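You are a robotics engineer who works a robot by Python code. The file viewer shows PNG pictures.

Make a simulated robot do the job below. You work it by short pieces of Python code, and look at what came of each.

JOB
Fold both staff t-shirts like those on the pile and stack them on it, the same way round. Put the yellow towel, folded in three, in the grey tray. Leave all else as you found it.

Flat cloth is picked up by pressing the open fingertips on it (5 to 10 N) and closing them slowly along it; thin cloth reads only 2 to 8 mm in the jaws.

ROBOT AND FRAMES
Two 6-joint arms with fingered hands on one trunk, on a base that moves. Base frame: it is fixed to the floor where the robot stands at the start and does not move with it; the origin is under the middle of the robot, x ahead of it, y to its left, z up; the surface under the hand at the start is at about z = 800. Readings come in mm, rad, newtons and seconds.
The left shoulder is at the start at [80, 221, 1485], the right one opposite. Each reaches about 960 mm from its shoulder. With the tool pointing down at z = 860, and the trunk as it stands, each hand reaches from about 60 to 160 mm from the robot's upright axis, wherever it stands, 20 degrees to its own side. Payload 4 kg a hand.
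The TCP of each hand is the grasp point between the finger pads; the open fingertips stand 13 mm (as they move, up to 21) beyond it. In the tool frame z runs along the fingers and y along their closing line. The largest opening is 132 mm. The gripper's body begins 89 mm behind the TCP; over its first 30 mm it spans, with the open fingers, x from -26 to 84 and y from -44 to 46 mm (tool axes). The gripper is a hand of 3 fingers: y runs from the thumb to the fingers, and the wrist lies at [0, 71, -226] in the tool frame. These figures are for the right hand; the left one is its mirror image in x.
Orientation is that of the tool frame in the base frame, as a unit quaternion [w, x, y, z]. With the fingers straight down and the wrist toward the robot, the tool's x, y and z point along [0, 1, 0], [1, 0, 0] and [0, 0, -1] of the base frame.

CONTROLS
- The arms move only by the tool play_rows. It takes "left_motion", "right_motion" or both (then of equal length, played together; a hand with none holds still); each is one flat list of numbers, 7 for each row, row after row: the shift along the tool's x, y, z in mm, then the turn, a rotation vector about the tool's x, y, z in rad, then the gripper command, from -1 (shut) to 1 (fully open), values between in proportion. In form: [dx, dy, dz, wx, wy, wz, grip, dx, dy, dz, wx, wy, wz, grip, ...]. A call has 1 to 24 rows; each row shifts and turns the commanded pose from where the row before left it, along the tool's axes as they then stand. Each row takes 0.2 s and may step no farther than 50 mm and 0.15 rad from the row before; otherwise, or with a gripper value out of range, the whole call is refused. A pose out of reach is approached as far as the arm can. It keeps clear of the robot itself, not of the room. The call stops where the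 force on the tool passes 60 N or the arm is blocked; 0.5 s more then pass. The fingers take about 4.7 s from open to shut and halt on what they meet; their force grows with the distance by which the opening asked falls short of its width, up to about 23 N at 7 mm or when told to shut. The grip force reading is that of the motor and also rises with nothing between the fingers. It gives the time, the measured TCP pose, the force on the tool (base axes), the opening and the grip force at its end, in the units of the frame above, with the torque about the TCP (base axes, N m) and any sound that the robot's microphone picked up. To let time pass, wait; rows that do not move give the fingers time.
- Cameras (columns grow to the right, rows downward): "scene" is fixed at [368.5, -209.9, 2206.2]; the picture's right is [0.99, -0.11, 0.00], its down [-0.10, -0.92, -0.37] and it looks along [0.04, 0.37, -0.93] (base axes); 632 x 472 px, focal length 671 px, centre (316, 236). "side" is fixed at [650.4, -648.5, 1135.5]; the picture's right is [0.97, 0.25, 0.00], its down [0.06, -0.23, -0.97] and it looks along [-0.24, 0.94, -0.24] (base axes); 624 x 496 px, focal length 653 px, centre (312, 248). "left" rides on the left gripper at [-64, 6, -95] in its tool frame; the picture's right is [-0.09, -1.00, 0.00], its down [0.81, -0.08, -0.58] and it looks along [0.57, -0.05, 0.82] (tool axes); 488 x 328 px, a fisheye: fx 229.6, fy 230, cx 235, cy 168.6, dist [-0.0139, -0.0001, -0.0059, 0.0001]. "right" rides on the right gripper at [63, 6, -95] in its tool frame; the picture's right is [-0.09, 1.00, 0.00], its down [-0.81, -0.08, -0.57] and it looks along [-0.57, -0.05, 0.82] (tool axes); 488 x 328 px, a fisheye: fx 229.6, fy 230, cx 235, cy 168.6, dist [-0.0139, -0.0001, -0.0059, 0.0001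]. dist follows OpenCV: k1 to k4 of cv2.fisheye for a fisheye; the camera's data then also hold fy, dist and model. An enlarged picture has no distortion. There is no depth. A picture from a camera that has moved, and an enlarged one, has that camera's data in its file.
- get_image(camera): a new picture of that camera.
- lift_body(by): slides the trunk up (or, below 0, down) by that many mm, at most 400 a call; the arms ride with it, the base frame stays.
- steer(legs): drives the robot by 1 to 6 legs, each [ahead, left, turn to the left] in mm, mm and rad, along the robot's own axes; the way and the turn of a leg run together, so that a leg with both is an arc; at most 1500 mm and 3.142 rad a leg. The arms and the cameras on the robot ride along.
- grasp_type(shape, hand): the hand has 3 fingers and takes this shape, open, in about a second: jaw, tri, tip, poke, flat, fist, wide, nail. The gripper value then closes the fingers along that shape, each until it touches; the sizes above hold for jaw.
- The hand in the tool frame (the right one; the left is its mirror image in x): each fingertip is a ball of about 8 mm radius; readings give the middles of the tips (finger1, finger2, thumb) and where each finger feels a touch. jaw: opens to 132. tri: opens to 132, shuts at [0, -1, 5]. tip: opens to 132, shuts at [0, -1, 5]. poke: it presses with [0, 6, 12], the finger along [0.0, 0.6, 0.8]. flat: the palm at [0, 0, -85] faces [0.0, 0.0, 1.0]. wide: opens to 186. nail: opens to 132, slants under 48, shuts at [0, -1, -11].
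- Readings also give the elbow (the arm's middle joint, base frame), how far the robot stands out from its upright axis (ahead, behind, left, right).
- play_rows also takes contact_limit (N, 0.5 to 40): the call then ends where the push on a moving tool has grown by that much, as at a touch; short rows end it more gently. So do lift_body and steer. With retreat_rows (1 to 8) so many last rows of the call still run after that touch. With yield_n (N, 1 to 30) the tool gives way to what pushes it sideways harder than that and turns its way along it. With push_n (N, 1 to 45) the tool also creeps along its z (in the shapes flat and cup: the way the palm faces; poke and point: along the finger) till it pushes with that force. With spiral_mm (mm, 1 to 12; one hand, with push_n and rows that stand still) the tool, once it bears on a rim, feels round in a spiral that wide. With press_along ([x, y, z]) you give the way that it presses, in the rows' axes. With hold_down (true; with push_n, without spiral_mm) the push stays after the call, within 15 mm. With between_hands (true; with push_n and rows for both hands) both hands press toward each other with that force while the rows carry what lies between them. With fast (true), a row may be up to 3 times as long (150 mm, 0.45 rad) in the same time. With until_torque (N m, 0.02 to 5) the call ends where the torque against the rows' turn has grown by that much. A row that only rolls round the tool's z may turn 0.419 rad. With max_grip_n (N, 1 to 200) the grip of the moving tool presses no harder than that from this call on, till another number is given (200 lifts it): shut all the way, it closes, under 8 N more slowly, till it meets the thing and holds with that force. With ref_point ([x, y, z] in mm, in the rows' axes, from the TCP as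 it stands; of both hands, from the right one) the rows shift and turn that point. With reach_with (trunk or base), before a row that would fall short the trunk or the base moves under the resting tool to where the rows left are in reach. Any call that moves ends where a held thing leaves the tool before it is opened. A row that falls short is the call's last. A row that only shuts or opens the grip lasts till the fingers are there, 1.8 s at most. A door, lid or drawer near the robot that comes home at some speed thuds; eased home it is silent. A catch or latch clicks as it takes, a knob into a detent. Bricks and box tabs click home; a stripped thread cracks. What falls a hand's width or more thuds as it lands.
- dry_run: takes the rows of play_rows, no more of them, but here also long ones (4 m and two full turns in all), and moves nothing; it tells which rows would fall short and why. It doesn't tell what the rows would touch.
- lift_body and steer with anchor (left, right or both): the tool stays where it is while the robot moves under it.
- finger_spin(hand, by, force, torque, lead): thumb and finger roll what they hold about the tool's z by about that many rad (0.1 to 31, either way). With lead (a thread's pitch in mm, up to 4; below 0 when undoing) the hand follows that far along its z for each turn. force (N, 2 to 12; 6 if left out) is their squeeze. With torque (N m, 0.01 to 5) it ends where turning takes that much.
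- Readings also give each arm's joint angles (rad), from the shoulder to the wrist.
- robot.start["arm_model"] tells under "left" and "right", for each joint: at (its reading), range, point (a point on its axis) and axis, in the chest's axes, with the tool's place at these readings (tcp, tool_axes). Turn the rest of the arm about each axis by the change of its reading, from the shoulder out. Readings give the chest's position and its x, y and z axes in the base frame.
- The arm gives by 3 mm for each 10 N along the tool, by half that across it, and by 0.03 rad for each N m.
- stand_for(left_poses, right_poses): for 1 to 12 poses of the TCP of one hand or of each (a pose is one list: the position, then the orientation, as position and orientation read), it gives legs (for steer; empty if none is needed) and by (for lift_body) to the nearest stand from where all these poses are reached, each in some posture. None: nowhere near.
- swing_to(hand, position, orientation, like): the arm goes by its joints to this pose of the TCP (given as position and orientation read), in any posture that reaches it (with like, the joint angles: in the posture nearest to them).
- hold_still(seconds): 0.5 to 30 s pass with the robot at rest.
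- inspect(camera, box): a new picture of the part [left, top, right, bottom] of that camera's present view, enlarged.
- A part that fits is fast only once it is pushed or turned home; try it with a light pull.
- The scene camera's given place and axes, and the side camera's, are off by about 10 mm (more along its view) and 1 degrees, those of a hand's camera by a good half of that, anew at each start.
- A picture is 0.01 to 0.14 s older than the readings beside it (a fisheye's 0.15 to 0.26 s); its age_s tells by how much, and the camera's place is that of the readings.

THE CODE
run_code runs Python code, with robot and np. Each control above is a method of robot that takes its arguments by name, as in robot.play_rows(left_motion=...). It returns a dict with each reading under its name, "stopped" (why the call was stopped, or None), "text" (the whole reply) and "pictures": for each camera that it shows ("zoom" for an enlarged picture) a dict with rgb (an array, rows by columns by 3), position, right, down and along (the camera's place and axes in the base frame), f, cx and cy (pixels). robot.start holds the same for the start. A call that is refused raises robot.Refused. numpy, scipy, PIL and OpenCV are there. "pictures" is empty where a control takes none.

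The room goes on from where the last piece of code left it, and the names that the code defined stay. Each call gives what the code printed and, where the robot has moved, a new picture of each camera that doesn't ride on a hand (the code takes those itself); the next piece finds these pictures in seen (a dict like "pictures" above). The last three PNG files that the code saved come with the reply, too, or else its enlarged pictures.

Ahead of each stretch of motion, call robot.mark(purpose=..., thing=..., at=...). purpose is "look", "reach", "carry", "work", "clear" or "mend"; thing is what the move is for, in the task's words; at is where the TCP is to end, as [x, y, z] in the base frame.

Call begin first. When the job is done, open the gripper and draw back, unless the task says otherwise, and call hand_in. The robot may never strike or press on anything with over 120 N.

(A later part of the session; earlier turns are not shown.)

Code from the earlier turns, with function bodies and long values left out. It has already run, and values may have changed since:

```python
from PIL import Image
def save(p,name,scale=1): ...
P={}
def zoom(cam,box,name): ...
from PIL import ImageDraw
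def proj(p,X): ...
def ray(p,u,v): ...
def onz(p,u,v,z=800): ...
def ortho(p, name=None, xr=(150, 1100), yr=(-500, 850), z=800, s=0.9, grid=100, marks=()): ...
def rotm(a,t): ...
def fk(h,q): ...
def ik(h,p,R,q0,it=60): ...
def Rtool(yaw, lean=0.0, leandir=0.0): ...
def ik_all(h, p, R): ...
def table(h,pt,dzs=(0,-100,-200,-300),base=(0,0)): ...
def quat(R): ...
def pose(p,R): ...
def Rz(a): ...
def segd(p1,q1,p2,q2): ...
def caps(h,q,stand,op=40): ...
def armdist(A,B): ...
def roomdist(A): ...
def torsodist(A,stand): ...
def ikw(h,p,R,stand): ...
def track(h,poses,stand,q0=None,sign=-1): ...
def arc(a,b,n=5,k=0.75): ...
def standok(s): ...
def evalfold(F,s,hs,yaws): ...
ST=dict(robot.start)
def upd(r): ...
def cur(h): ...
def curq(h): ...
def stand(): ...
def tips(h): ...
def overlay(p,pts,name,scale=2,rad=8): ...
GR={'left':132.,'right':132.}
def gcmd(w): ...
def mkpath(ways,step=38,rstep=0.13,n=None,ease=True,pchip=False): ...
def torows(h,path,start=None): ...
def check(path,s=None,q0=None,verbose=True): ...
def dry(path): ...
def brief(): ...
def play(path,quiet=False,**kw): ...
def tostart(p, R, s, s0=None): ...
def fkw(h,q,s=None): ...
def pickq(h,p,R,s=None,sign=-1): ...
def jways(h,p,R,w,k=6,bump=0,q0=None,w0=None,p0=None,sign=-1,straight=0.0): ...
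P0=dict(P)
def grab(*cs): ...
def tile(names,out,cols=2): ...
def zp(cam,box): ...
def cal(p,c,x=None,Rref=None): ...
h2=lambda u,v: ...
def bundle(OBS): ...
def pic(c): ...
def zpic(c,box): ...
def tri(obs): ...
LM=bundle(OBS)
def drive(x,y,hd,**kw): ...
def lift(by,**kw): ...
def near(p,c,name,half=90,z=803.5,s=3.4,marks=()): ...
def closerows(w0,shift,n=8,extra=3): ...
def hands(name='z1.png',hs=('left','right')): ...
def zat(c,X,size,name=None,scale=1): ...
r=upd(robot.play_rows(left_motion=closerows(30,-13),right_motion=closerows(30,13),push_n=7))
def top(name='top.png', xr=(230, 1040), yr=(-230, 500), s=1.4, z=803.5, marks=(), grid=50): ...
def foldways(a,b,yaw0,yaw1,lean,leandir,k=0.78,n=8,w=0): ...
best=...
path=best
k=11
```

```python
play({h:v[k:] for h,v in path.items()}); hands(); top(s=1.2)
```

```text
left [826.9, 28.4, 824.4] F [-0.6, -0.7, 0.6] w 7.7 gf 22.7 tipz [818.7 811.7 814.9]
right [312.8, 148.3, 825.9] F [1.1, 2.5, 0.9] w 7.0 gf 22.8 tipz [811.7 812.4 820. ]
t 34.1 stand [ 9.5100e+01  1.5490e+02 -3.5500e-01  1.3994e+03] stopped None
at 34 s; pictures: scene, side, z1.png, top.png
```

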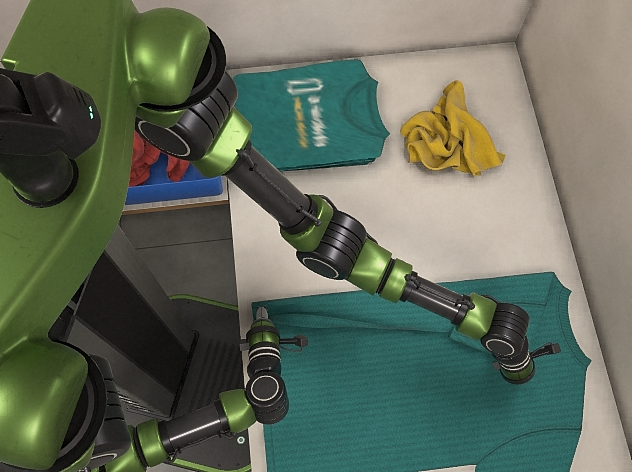

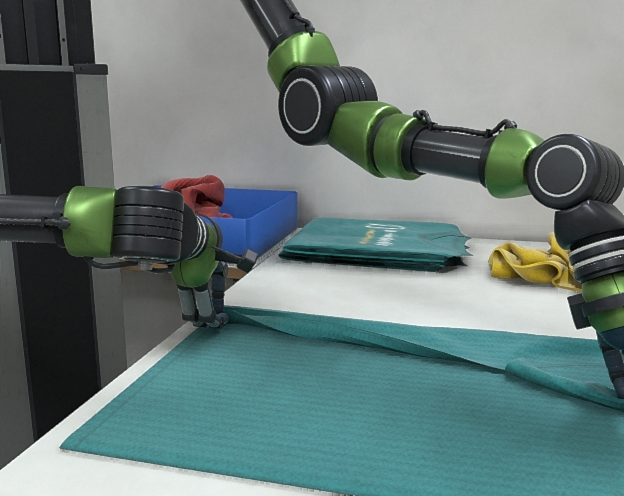

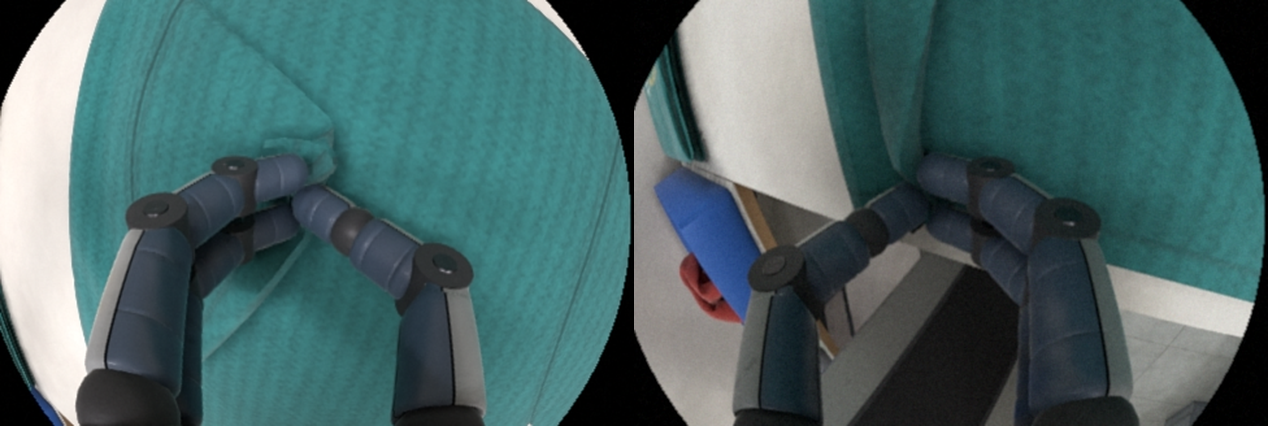

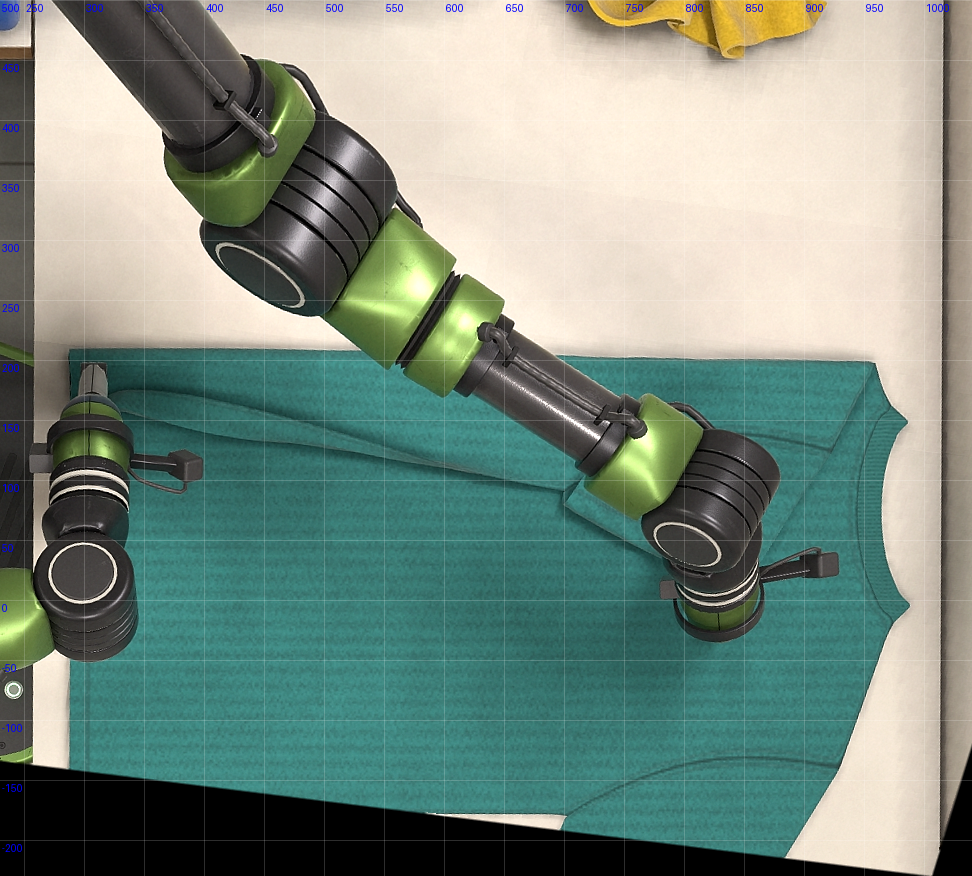

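```python
robot.mark(purpose='clear',thing='teal t-shirt',at=[826,0,880])
(pL,RL),(pR,RR)=cur('left'),cur('right')
path={'left':[(pL+d,RL,w) for d,w in [([0,0,0],12),([0,0,0],22),([0,-1,1],30),([0,-4,4],34),([0,-11,12],34),([0,-20,28],34),([0,-28,50],32)]],
      'right':[(pR+d,RR,w) for d,w in [([0,0,0],12),([0,0,0],22),([0,-2,1],30),([0,-8,4],34),([0,-20,10],34),([0,-34,24],34),([0,-46,48],32)]]}
check(path); play(path); hands()
```

```text
left rows 7 margin 0.82 jump 0.07 bad [] q [-0.23  0.65  0.95  0.18 -1.08  2.07]
right rows 7 margin 0.44 jump 0.07 bad [] q [-0.39 -0.43  2.08  1.22 -1.57  1.66]
clear arm/room/torso [151.  98. 112.] at [6 0 6]
left [826.8, 0.5, 874.5] F [-0.3, -0.7, -0.3] w 30.7 gf 0.0 tipz [871.8 864.1 857.1]
right [312.8, 102.3, 874.0] F [1.1, 1.9, 0.5] w 31.5 gf 0.2 tipz [849.2 848.8 874.7]
t 36.9 stand [ 9.5100e+01  1.5490e+02 -3.5500e-01  1.3994e+03] stopped None
at 37 s; pictures: scene, side, z1.png
```

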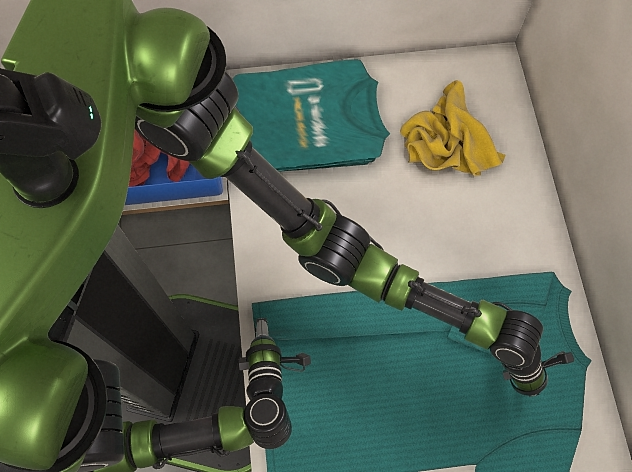

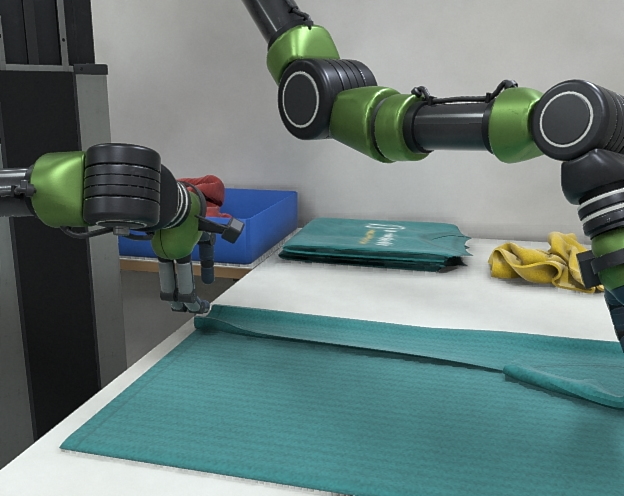

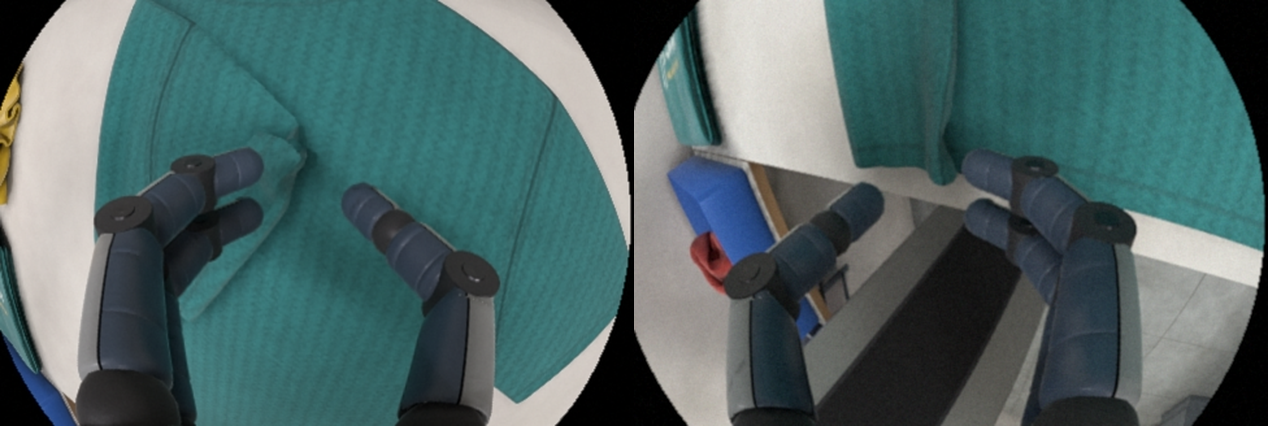

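```python
zat('side',[310,130,810],150,'a.png'); zat('side',[760,50,810],170,'b.png'); tile(['a.png','b.png'],'z1.png')
near(P['left'],(800,60),'a.png',half=130,s=2.4,z=810); near(P['right'],(350,130),'b.png',half=130,s=2.4,z=810); tile(['a.png','b.png'],'z2.png')
```

```text
at 37 s; pictures: z1.png, z2.png
```

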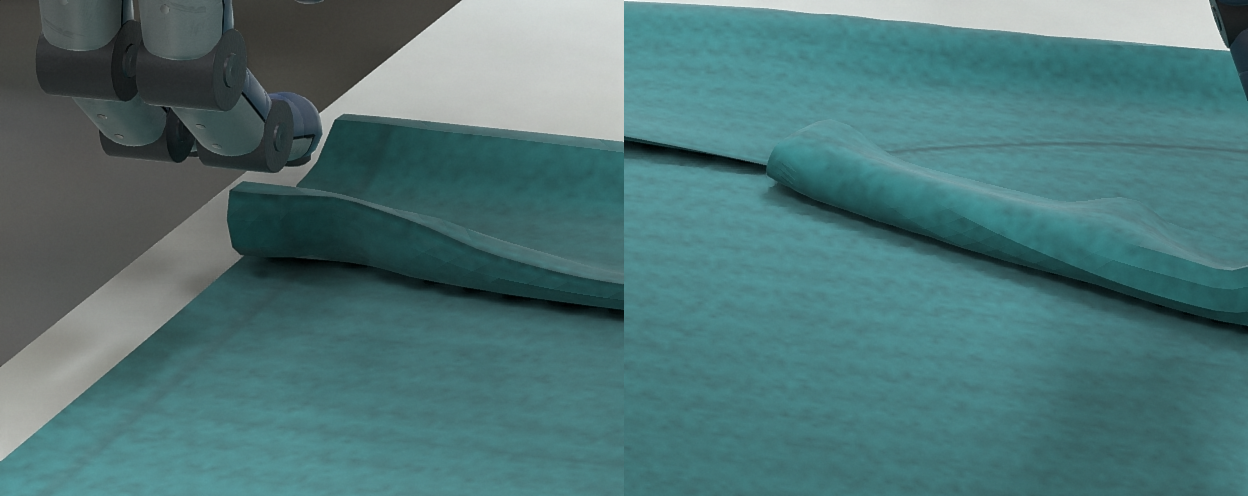

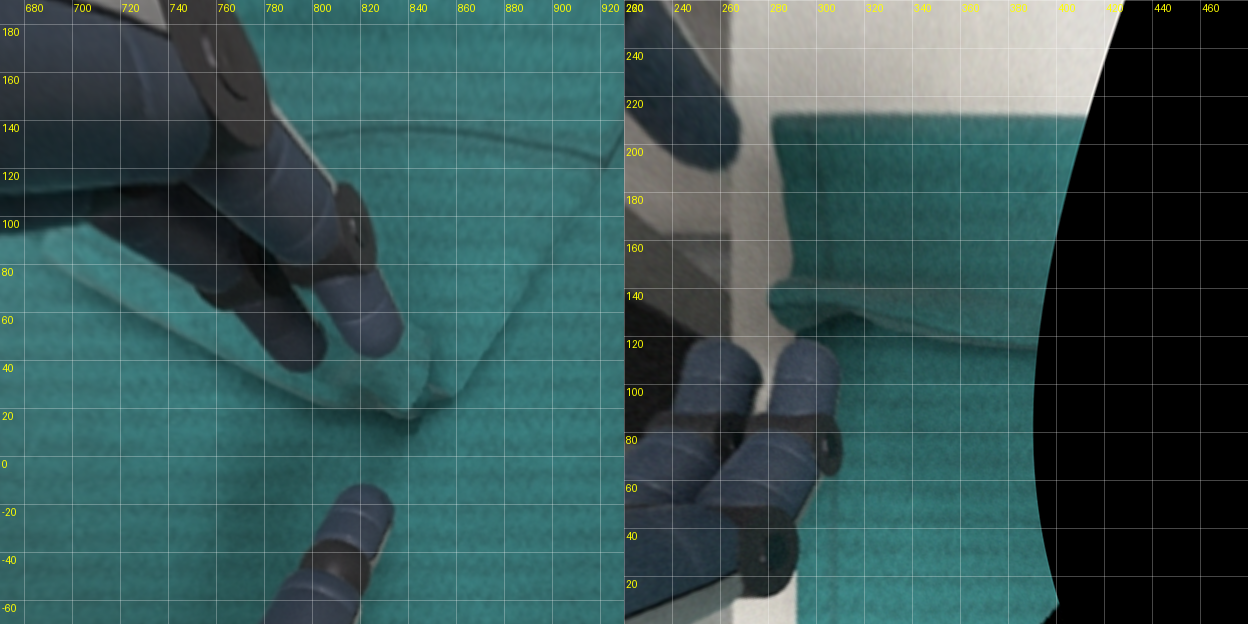

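```python
robot.mark(purpose='work',thing='teal t-shirt, smooth the folded flap',at=[750,0,826])
RL=Rtool(98); RR=Rtool(-90,8,90)
path=mkpath({'left':[([815,75,868],Rtool(97,10,40),30),([800,108,838],RL,30),([794,98,826],RL,30),([772,50,825.5],RL,30),([748,-2,825.5],RL,30),([740,-22,850],RL,30)],
             'right':[([313,160,868],Rtool(-90,18,90),30),([313,190,842],RR,30),([313,182,828],RR,30),([313,150,826],RR,30),([313,112,826],RR,30),([313,92,850],RR,30)]},step=26,pchip=True)
ok,Q,D=check(path)
if ok: play(path)
zat('side',[310,130,810],150,'a.png'); zat('side',[760,50,810],170,'b.png'); tile(['a.png','b.png'],'z1.png')
```

```text
left rows 13 margin 0.70 jump 0.09 bad [] q [-0.18  0.52  1.1   0.57 -1.21  2.15]
right rows 13 margin 0.41 jump 0.14 bad [] q [-0.66 -0.4   2.15  0.79 -1.47  1.91]
clear arm/room/torso [111. 115. 119.] at [4 8 0]
left [740.0, -22.1, 849.9] F [0.5, -0.1, -0.1] w 29.1 gf 0.0 tipz [836.7 836.9 837.4]
right [313.3, 92.2, 849.8] F [-0.3, 1.0, 0.1] w 30.2 gf 0.0 tipz [833.6 832.4 841.5]
t 40.0 stand [ 9.5100e+01  1.5490e+02 -3.5500e-01  1.3994e+03] stopped None
at 40 s; pictures: scene, side, z1.png
```

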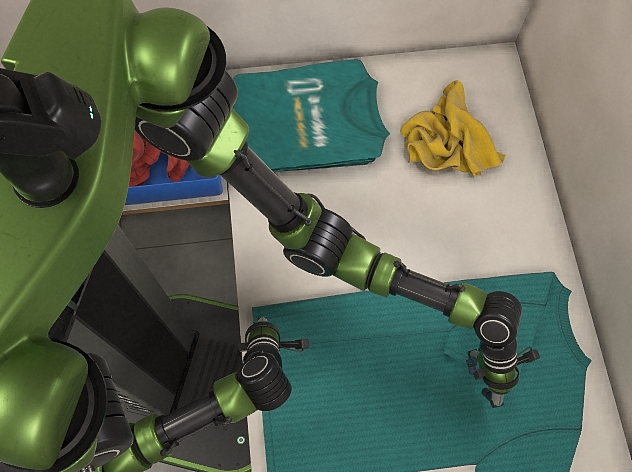

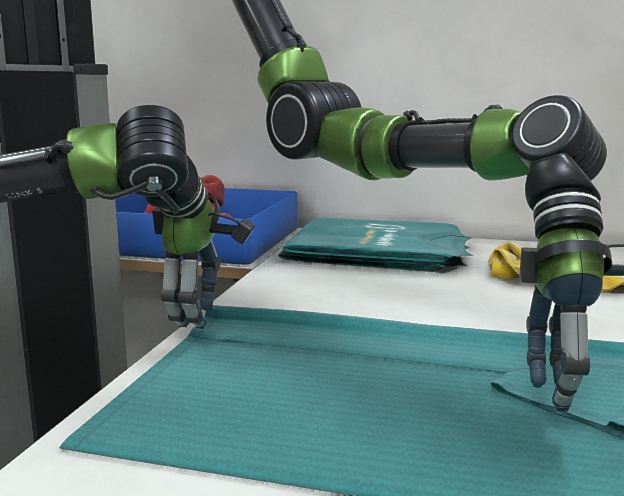

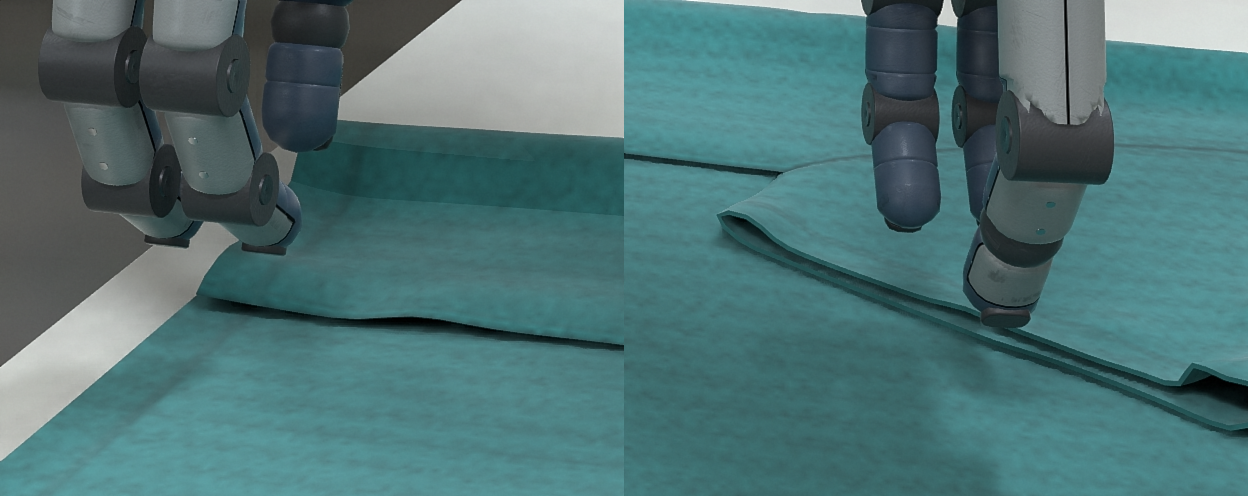

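```python
S2=(95,-20,np.radians(20),stand()[3])
pr,Rr=tostart([822,-270,872],Rtool(-122),S2); pl,Rl=tostart([313,-147,872],Rtool(90),S2)
print(pl,pr)
def jpath(tl=None,tr=None,bump=(0,0),lag=(1,1),straight=(0,0),k=8,step=42):
    ways={}
    for i,(h,tg) in enumerate((('left',tl),('right',tr))):
        if tg is None: continue
        p,R,w=tg[:3]; p=np.array(p,float); q0=curq(h); q1=pickq(h,p,R,sign=tg[3] if len(tg)>3 else -1); pa=cur(h)[0]; v=[]
        for t in np.arange(1,k+1)/k:
            u=t**lag[i] if lag[i]>=1 else 1-(1-t)**(1/lag[i])
            pp,RR=fkw(h,q0+(q1-q0)*u); pp=pp*(1-straight[i])+straight[i]*(pa+(p-pa)*u)
            if t==1: pp,RR=p,R
            v.append((pp+[0,0,bump[i]*np.sin(np.pi*t)**0.7 if t<1 else 0],RR,GR[h]+(w-GR[h])*t))
        ways[h]=v
    return mkpath(ways,step=step)
def show(path,every=3):
    for h in path: print(h,np.round([a[0] for a in path[h]][::every]).astype(int).tolist())
path=jpath((pl,Rl,30),(pr,Rr,30),bump=(50,40),straight=(.6,.3))
check(path); dry(path); show(path)
```

```text
[179.05330928 -83.01772078 872.        ] [ 487.40093166 -506.25730278  872.        ]
left rows 18 margin 0.49 jump 0.12 bad [] q [-1.27 -0.03  1.92  0.42 -1.33  2.51]
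right rows 18 margin 0.37 jump 0.10 bad [] q [ 0.58  0.5   1.21  0.66 -1.47  1.91]
clear arm/room/torso [-27. 142. 110.] at [ 6  0 17]
dry: every row is in reach
left [[724, -27, 857], [617, -60, 889], [506, -82, 904], [403, -93, 907], [307, -94, 902], [217, -87, 885]]
right [[324, 83, 853], [398, 8, 866], [463, -96, 872], [502, -212, 876], [516, -334, 878], [501, -455, 876]]
at 40 s; pictures: scene, side
```

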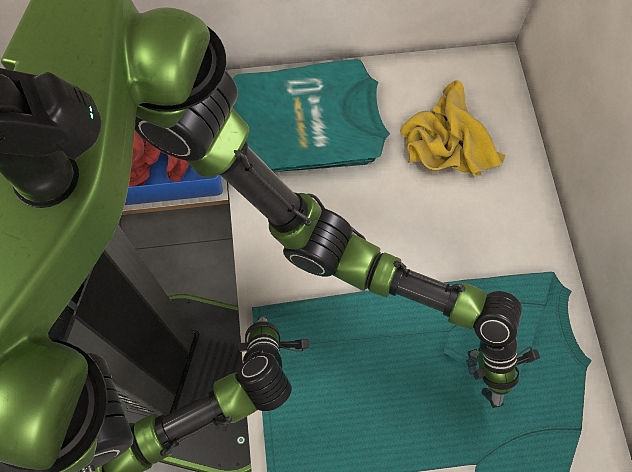

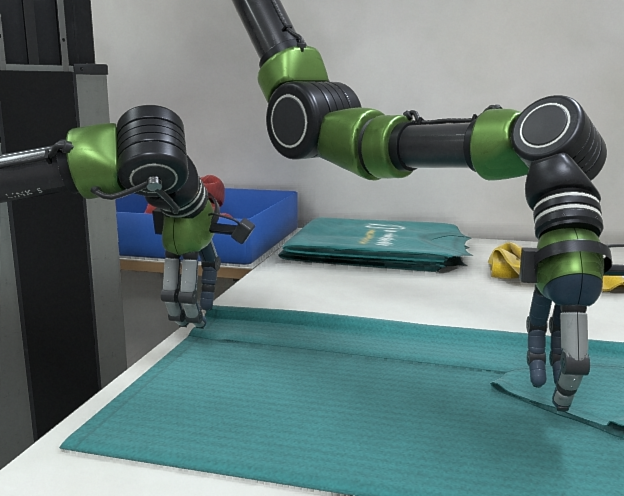

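```python
path=jpath((pl,Rl,30),(pr,Rr,30),bump=(50,45),straight=(.5,.6),lag=(2.0,.6),step=46)
ok,Q,D=check(path); dry(path); show(path)
if ok and D[0]>30:
    robot.mark(purpose='reach',thing='teal t-shirt, right sleeve and hem corner',at=[822,-270,872])
    play(path); drive(*S2[:3])
    P['left'],P['right']=pic('left'),pic('right')
    near(P['left'],(320,-150),'a.png',marks=tips('left')); near(P['right'],(810,-275),'b.png',marks=tips('right')); tile(['a.png','b.png'],'z1.png')
    top(s=1.2)
```

```text
left rows 21 margin 0.49 jump 0.10 bad [] q [-1.27 -0.03  1.92  0.42 -1.33  2.51]
right rows 21 margin 0.27 jump 0.13 bad [] q [ 0.58  0.5   1.21  0.66 -1.47  1.91]
clear arm/room/torso [ 67. 142. 107.] at [17  0  3]
dry: every row is in reach
left [[738, -22, 855], [724, -26, 882], [686, -42, 895], [616, -66, 902], [493, -93, 900], [364, -102, 893], [234, -92, 880]]
right [[324, 76, 853], [387, -29, 871], [439, -148, 884], [474, -272, 896], [490, -394, 901], [490, -465, 898], [488, -499, 882]]
left [178.2, -80.5, 872.9] F [0.7, -0.4, 0.1] w 29.1 gf 0.0 tipz [859.9 860.1 860.2]
right [486.9, -506.6, 875.6] F [-0.3, 0.9, 0.8] w 30.2 gf 0.0 tipz [862.6 861.5 863.8]
t 45.7 stand [ 9.5100e+01  1.5490e+02 -3.5500e-01  1.3994e+03] stopped None
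left [310.5, -149.2, 872.7] F [0.0, -0.2, -0.3] w 29.1 gf 0.0 tipz [859.7 859.9 860. ]
right [821.1, -273.2, 876.3] F [-0.8, 0.6, -0.5] w 30.2 gf 0.1 tipz [863.3 862.1 864.5]
t 48.1 stand [ 9.8200e+01 -2.4300e+01  3.4900e-01  1.3994e+03] stopped None
at 48 s; pictures: scene, side, z1.png, top.png
```

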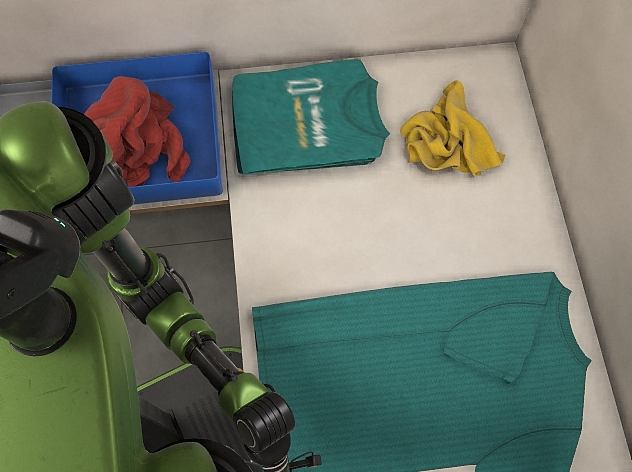

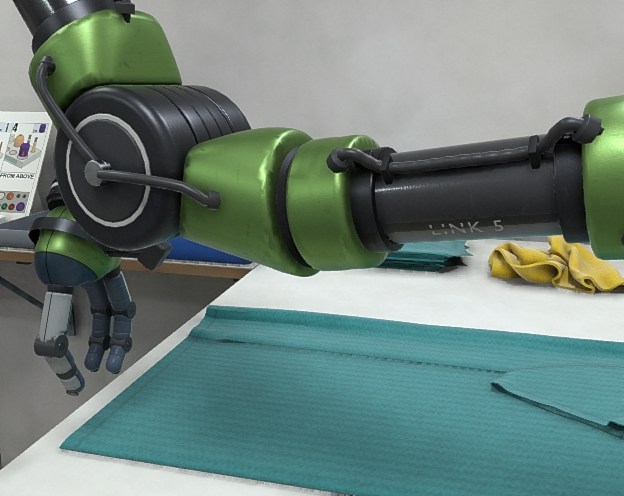

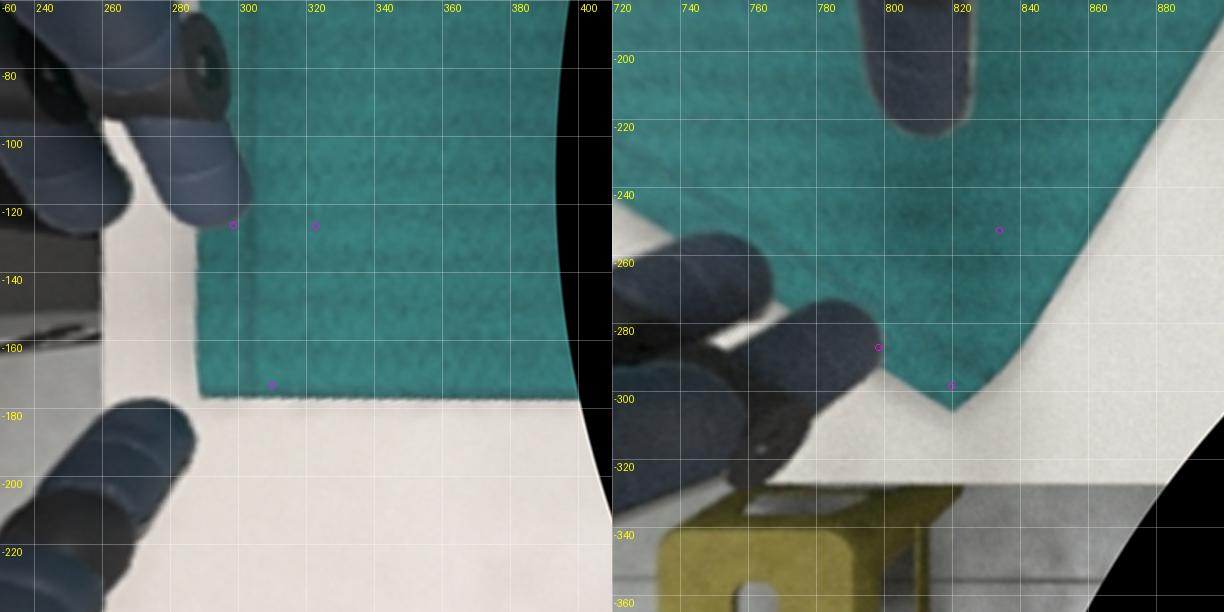

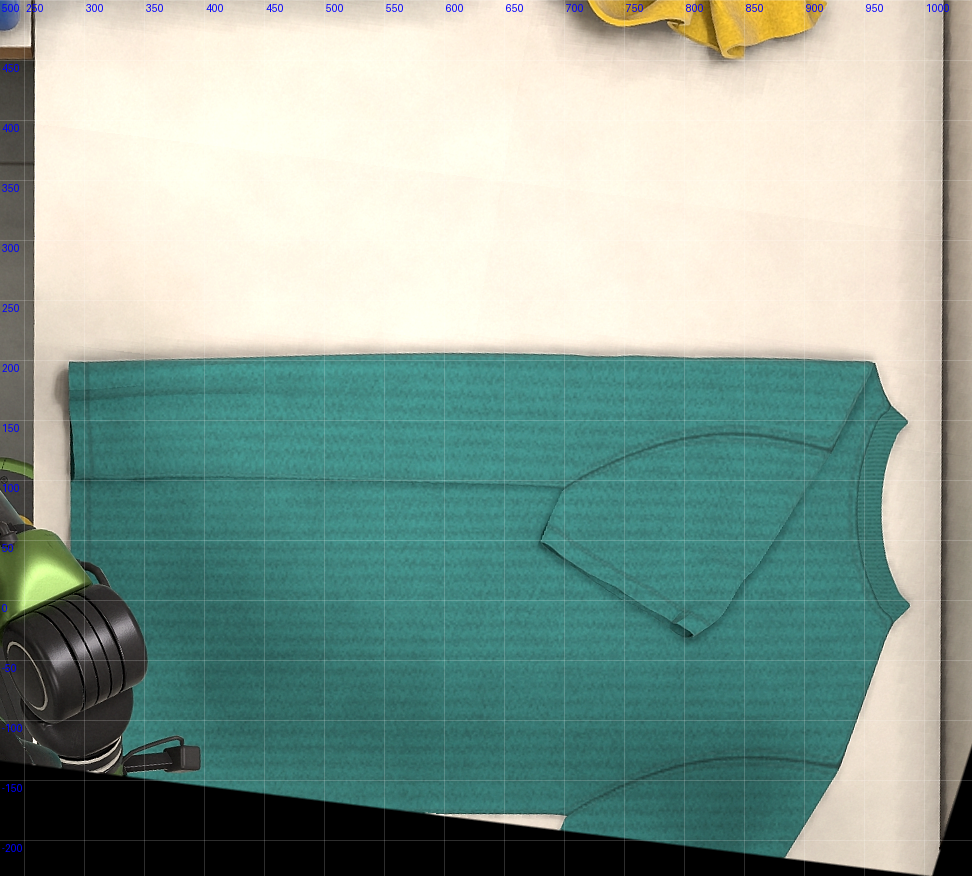

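```python
def pinch(sh,n=8,push=7,pre=5,extra=2):
    """sh: {hand: shift along tool y while closing}"""
    r=upd(robot.play_rows(**{h+'_motion':[0,0,0,0,0,0,gcmd(GR[h])]*pre for h in sh},push_n=push))
    print('touch',{h:(np.round(tips(h)[:,2]-8,1).tolist(),ST[h+'_force'][2]) for h in sh})
    rows={}
    for h,s in sh.items():
        w0=GR[h]; rr=[]
        for i in range(n+1): rr+=[0,s/n if i<n else 0,0,0,0,0,gcmd(w0*(1-i/n))]
        rows[h+'_motion']=rr+[0,0,0,0,0,0,-1]*extra; GR[h]=0
    r=upd(robot.play_rows(**rows,push_n=push)); brief(); return r
path=mkpath({'left':[([311,-146,820],Rtool(90),30)],'right':[([823,-268,820],Rtool(-122),30)]},n=4); check(path); play(path,quiet=True)
robot.mark(purpose='work',thing='teal t-shirt, pinch right side',at=[830,-257,813])
pinch({'left':13,'right':-13}); hands(); top(s=0.9)
```

```text
left rows 4 margin 0.49 jump 0.05 bad [] q [-1.27 -0.07  1.81  0.43 -1.19  2.45]
right rows 4 margin 0.54 jump 0.06 bad [] q [ 0.57  0.49  1.06  0.67 -1.35  1.82]
clear arm/room/torso [ 89. 109. 109.] at [0 3 0]
touch {'left': ([802.6, 802.8, 802.9], 6.8), 'right': ([803.0, 803.3, 804.0], 8.6)}
left [312.0, -135.7, 813.1] F [0.2, -2.4, 7.7] w 11.2 gf 22.5 tipz [802.  802.1 804.8]
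right [830.9, -259.1, 813.5] F [-2.5, -2.0, 8.0] w 9.5 gf 23.3 tipz [802.8 802.  807.3]
t 53.8 stand [ 9.8300e+01 -2.4500e+01  3.4900e-01  1.3994e+03] stopped None
at 54 s; pictures: scene, side, z1.png, top.png
```

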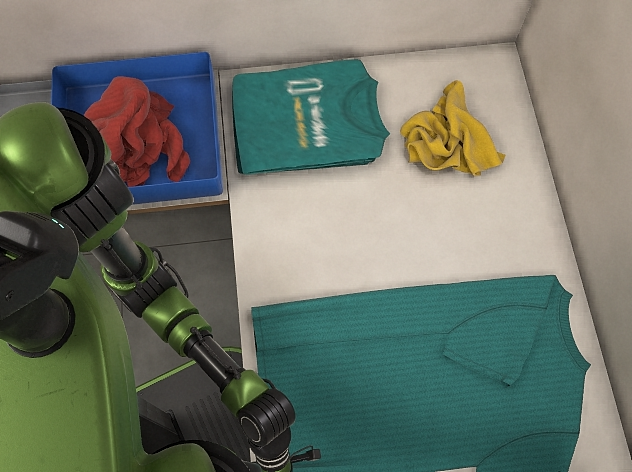

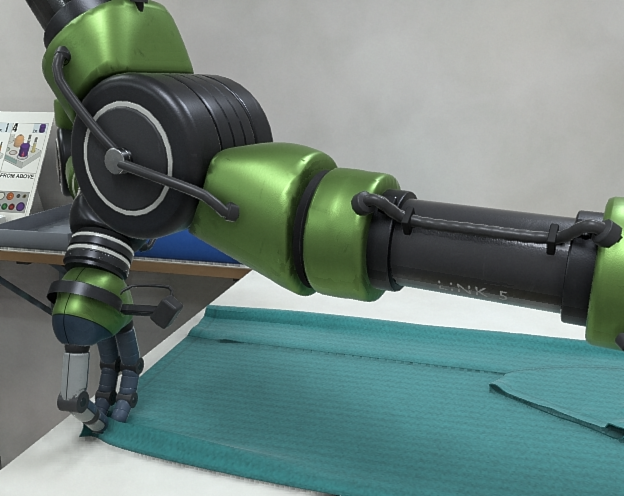

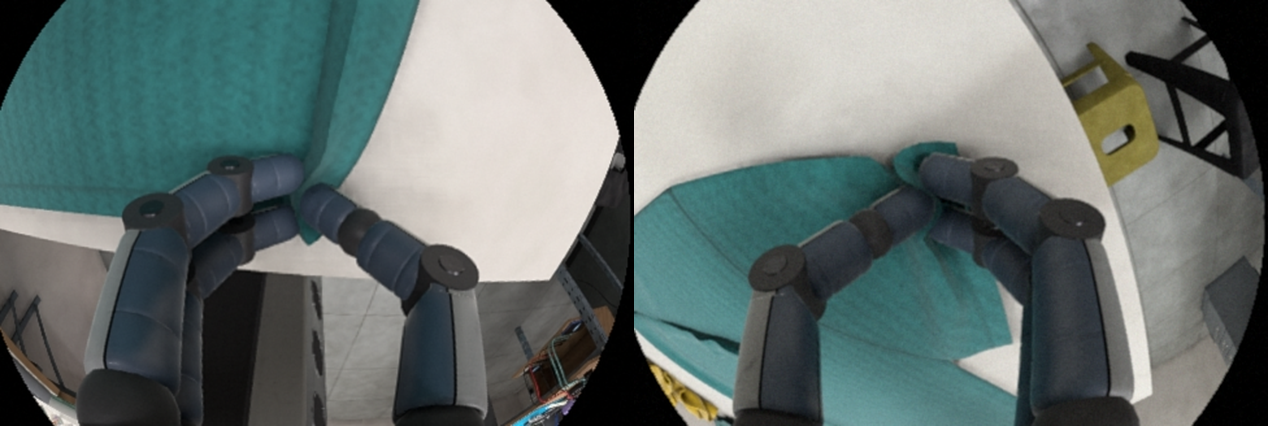

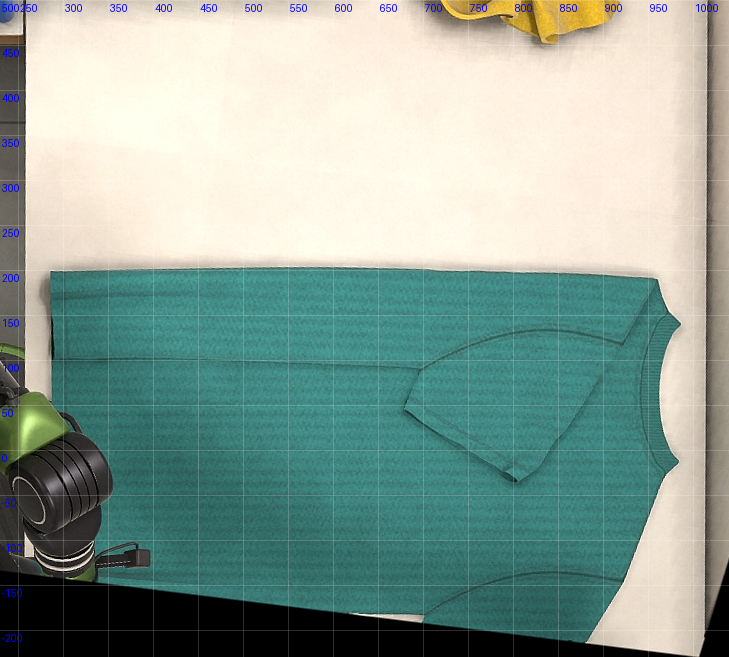

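```python
path=mkpath({'left':foldways(cur('left')[0],[312,-19,825],90,90,15,-90),'right':foldways(cur('right')[0],[822,92,830],-122,-92,15,-30)},step=28)
ok,Q,D=check(path); dry(path)
if ok:
    robot.mark(purpose='work',thing='teal t-shirt, fold right side in',at=[822,92,830])
    play(path); hands(); top(s=1.1)
```

```text
left rows 19 margin 0.46 jump 0.05 bad [] q [-0.79 -0.38  2.02  0.9  -1.26  1.89]
right rows 19 margin 0.44 jump 0.10 bad [] q [-0.11  0.59  0.93  0.46 -1.1   1.86]
clear arm/room/torso [101. 106. 113.] at [7 0 0]
dry: every row is in reach
left [311.7, -16.6, 821.8] F [1.0, -0.6, 0.3] w 9.2 gf 22.2 tipz [808.8 809.1 815.2]
right [822.0, 93.1, 826.5] F [-0.2, -1.5, 0.4] w 7.4 gf 22.5 tipz [818.5 814.  817.7]
t 58.2 stand [ 9.8300e+01 -2.4500e+01  3.4900e-01  1.3994e+03] stopped None
at 59 s; pictures: scene, side, z1.png, top.png
```

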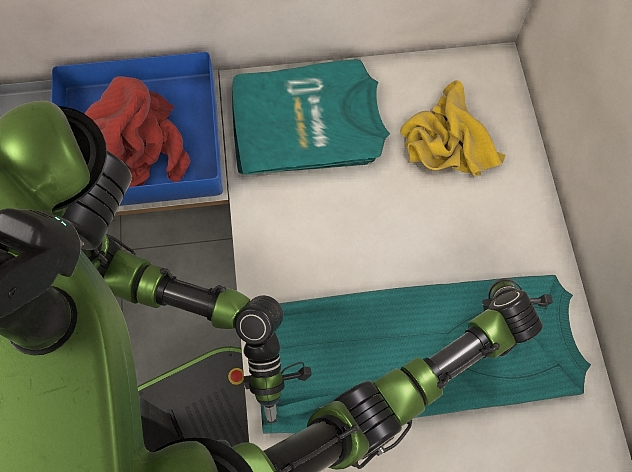

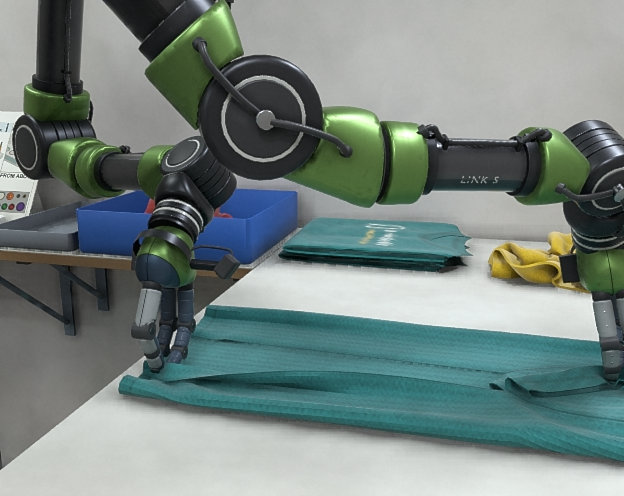

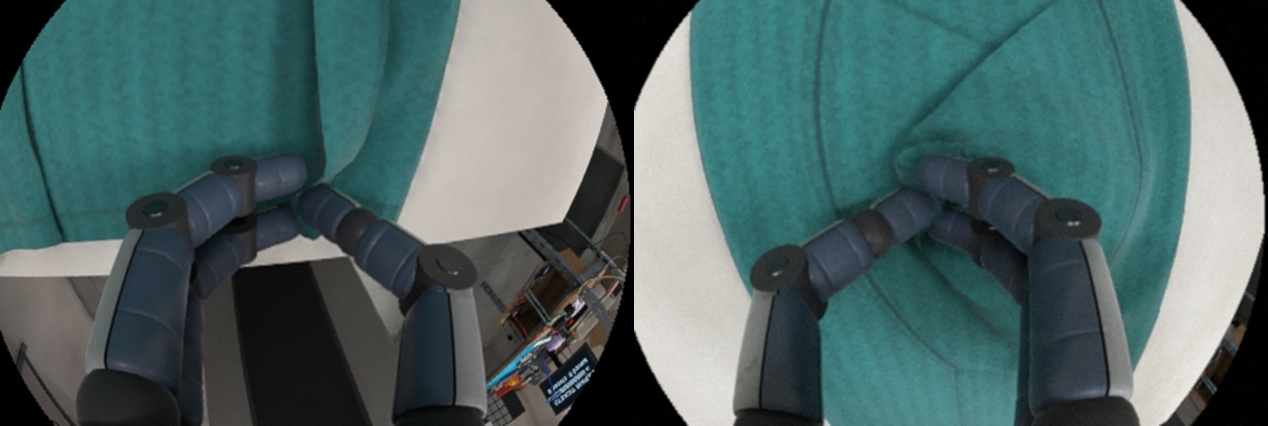

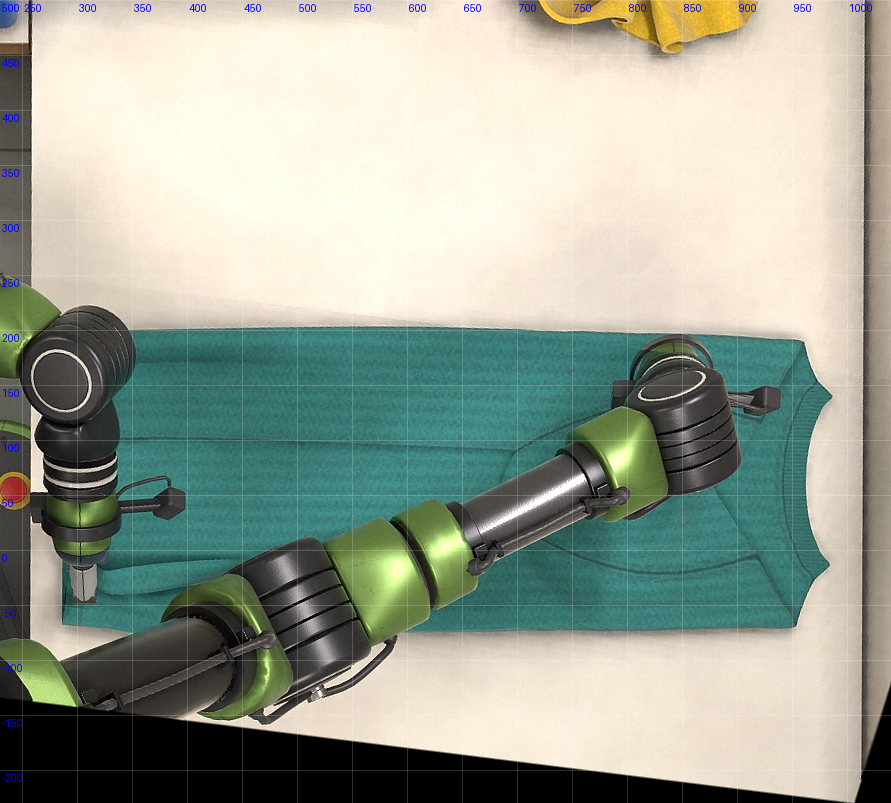

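```python
def lin(h,pts):
    return [(np.array(p,float),R,w) for p,R,w in pts]
robot.mark(purpose='clear',thing='teal t-shirt',at=[790,175,860])
Lw=[([312,-17,824],Rtool(90,12,-90),14),([312,-18,826],Rtool(90,8,-90),28),([313,-19,827],Rtool(90,4,-90),40),([314,-18,827],Rtool(90),46),([316,-8,826.5],Rtool(90),46),([320,12,826],Rtool(90),46),([325,34,826],Rtool(90),46),([330,56,827],Rtool(90),46),([335,74,836],Rtool(90),44),([340,86,858],Rtool(90),40)]
Rw=[([822,93,829],Rtool(-92,12,-30),14),([820,91,832],Rtool(-90,8,-30),28),([816,88,833],Rtool(-88,4,-30),42),([810,86,832],Rtool(-86),54),([804,94,830.5],Rtool(-86),54),([796,114,830],Rtool(-86),54),([787,136,830],Rtool(-86),54),([779,158,831],Rtool(-86),54),([773,176,840],Rtool(-86),48),([770,186,862],Rtool(-86),40)]
path={'left':lin('left',Lw),'right':lin('right',Rw)}
ok,Q,D=check(path)
if ok: play(path); top(s=1.2); zat('side',[420,0,810],420,'a.png'); zat('side',[700,60,810],260,'b.png'); tile(['a.png','b.png'],'z1.png')
```

```text
left rows 10 margin 0.37 jump 0.09 bad [] q [-0.56 -0.35  2.17  0.68 -1.63  1.9 ]
right rows 10 margin 0.64 jump 0.09 bad [] q [-0.2   0.73  0.78  0.65 -1.22  1.91]
clear arm/room/torso [149. 111. 131.] at [0 0 9]
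left [340.2, 86.2, 856.8] F [0.2, 0.1, 0.0] w 40.5 gf 0.1 tipz [844.2 843.7 844.8]
right [771.0, 185.9, 861.1] F [-0.6, -0.8, 0.0] w 40.1 gf 0.0 tipz [848.3 847.7 849.4]
t 62.6 stand [ 9.8300e+01 -2.4500e+01  3.4900e-01  1.3994e+03] stopped None
at 63 s; pictures: scene, side, top.png, z1.png
```

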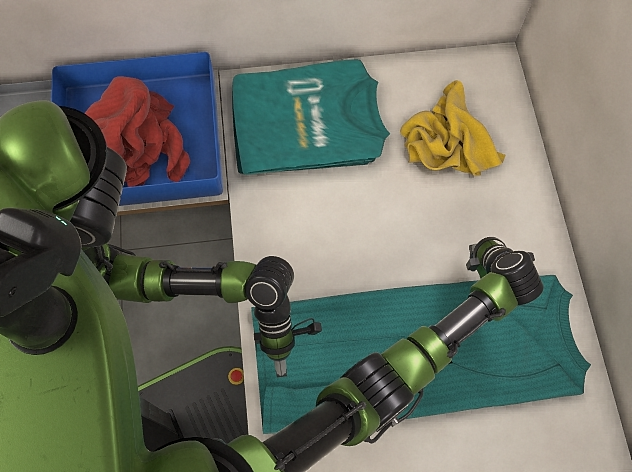

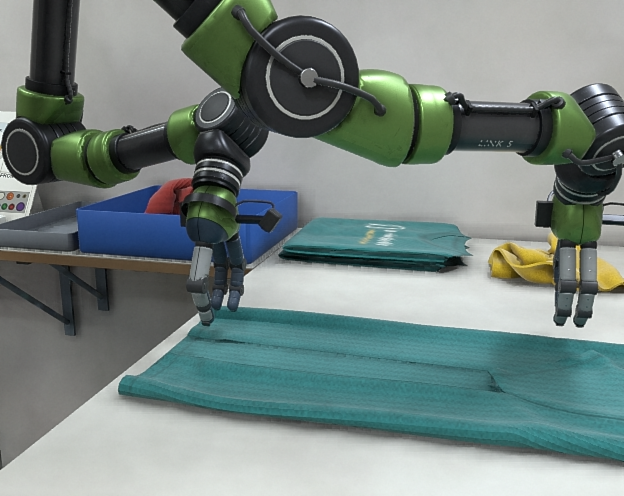

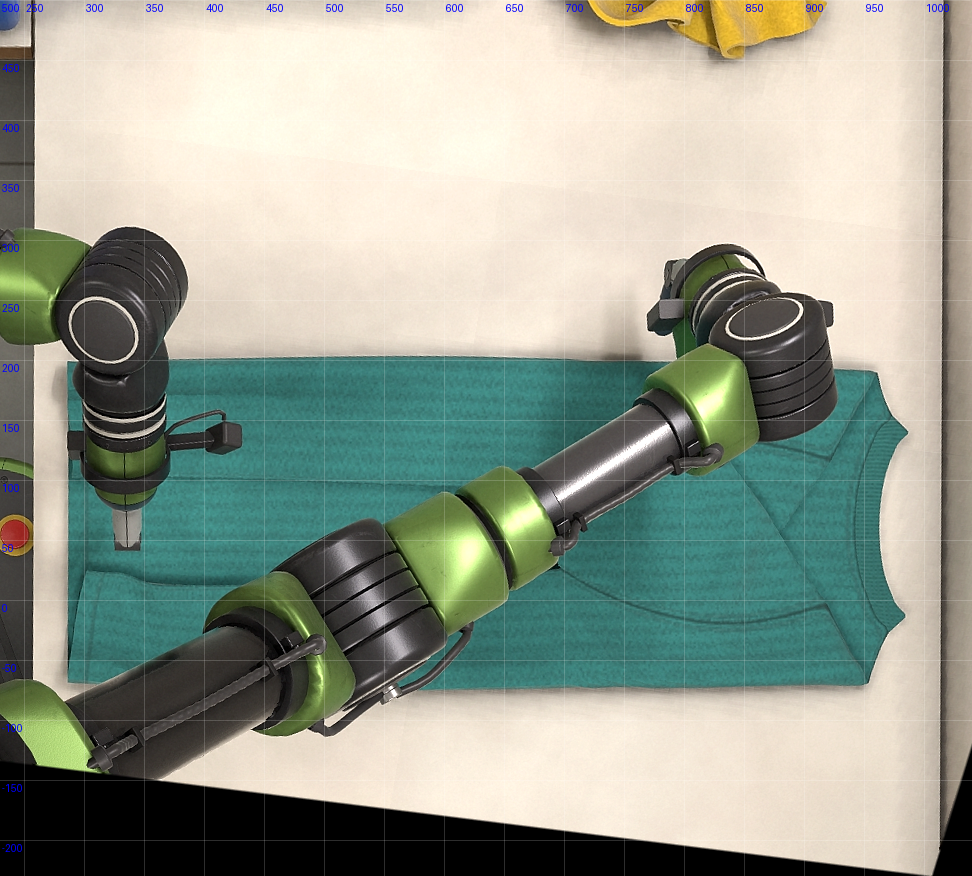

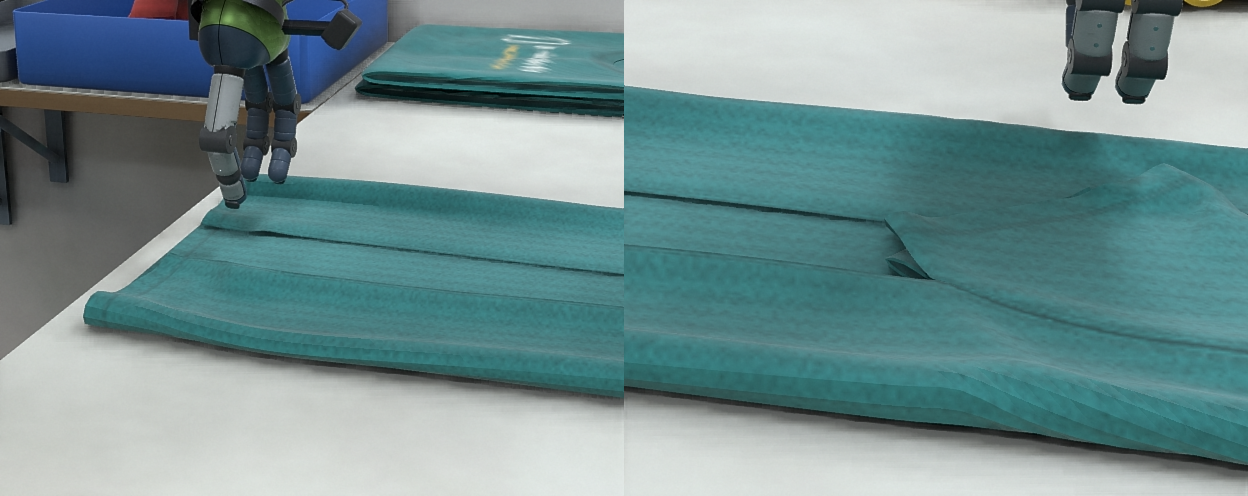

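```python
def evalpath(ways,s,q0=None,sign=-1):
    Q={}; mg=9
    for h,v in ways.items():
        qs,m=track(h,[(a[0],a[1]) for a in v],s,q0=None if q0 is None else q0[h],sign=sign)
        if qs is None: return None
        Q[h]=qs; mg=min(mg,m)
    D=[]
    for i in range(len(qs)):
        A,B=[caps(h,Q[h][i],s) for h in('left','right')]
        D.append((armdist(A,B),min(roomdist(A),roomdist(B)),min(torsodist(A,s),torsodist(B,s))))
    return mg,np.min(D,0),Q
res=[]
for bx in (150,190,230):
  for cz in (1400,1340,1280):
    for y0 in (150,135,-150,-160):
      for y1 in ((150,130,110) if y0>0 else (-160,-140)):
        for back in (0,100,180):
            wl=[(np.array([922,168,814.]),Rtool(y0),0)]+foldways([922,168,814],[325,172,836],y0,y1,15,0,k=.65,n=10)
            wr=[(np.array([917,-48,814.]),Rtool(-y0),0)]+foldways([917,-48,814],[328,-45,836],-y0,-y1,15,0,k=.65,n=10)
            s=(bx,62,0,cz); s2=(bx-back,62,0,cz)
            if back:
                a=evalpath({'left':wl[:5],'right':wr[:5]},s); b=evalpath({'left':wl[6:],'right':wr[6:]},s2)
                if not(a and b) or np.abs(a[2]['left'][-1]-b[2]['left'][0]).max()>1: continue
                mg=min(a[0],b[0]); D=np.minimum(a[1],b[1]); q=(a[2]['left'][0],b[2]['left'][-1])
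            else:
                a=evalpath({'left':wl,'right':wr},s)
                if not a: continue
                mg,D=a[:2]; q=(a[2]['left'][0],a[2]['left'][-1])
            res.append((round(min(mg,D[0]/150,D[2]/150),2),bx,cz,y0,y1,back,round(mg,2),np.round(D),np.round(q[0],1),np.round(q[1],1)))
for back in (0,100,180):
    for r in sorted([r for r in res if r[5]==back],key=lambda r:-r[0])[:5]: print(*r)
```

```text
0.09 190 1400 -160 -160 100 0.09 [26. 45. 90.] [-0.2  0.7  0.6 -0.5 -0.8 -2.3] [-1.3 -0.7  2.2 -0.9 -1.6 -1.4]
0.06 190 1400 -150 -160 100 0.09 [ 9. 45. 90.] [-0.2  0.8  0.6 -0.6 -0.9 -2.1] [-1.3 -0.7  2.2 -0.9 -1.6 -1.4]
0.04 190 1400 150 110 100 0.04 [126.  41.  99.] [-0.1  0.7  0.7  0.4 -0.8  2.6] [-0.5 -0.8  2.3  0.5 -0.8  2.1]
0.04 190 1400 135 110 100 0.04 [126.  27.  97.] [-0.1  0.7  0.6  0.6 -0.9  2.2] [-0.5 -0.8  2.3  0.5 -0.8  2.1]
0.04 230 1400 -150 -160 100 0.04 [ 9. 45. 53.] [-0.3  0.6  0.9 -0.6 -1.  -2.2] [-1.6 -0.7  2.2 -0.9 -1.8 -1.2]
0.2 190 1400 135 110 180 0.2 [126.  27.  90.] [-0.1  0.7  0.6  0.6 -0.9  2.2] [-0.3 -0.6  2.2  0.6 -1.   1.9]
0.19 190 1400 150 110 180 0.19 [126.  41.  91.] [-0.1  0.7  0.7  0.4 -0.8  2.6] [-0.3 -0.6  2.2  0.6 -1.   1.9]
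0.18 190 1400 135 130 180 0.18 [126.  27. 103.] [-0.1  0.7  0.6  0.6 -0.9  2.2] [-0.4 -0.6  2.2  0.3 -0.7  2.4]
0.17 190 1400 150 130 180 0.17 [126.  41. 104.] [-0.1  0.7  0.7  0.4 -0.8  2.6] [-0.4 -0.6  2.2  0.3 -0.7  2.4]
0.17 190 1400 -160 -160 180 0.22 [ 26.  45. 133.] [-0.2  0.7  0.6 -0.5 -0.8 -2.3] [-0.9 -0.6  2.2 -0.9 -1.2 -1.8]
at 63 s; pictures: none, as the robot has not moved
```

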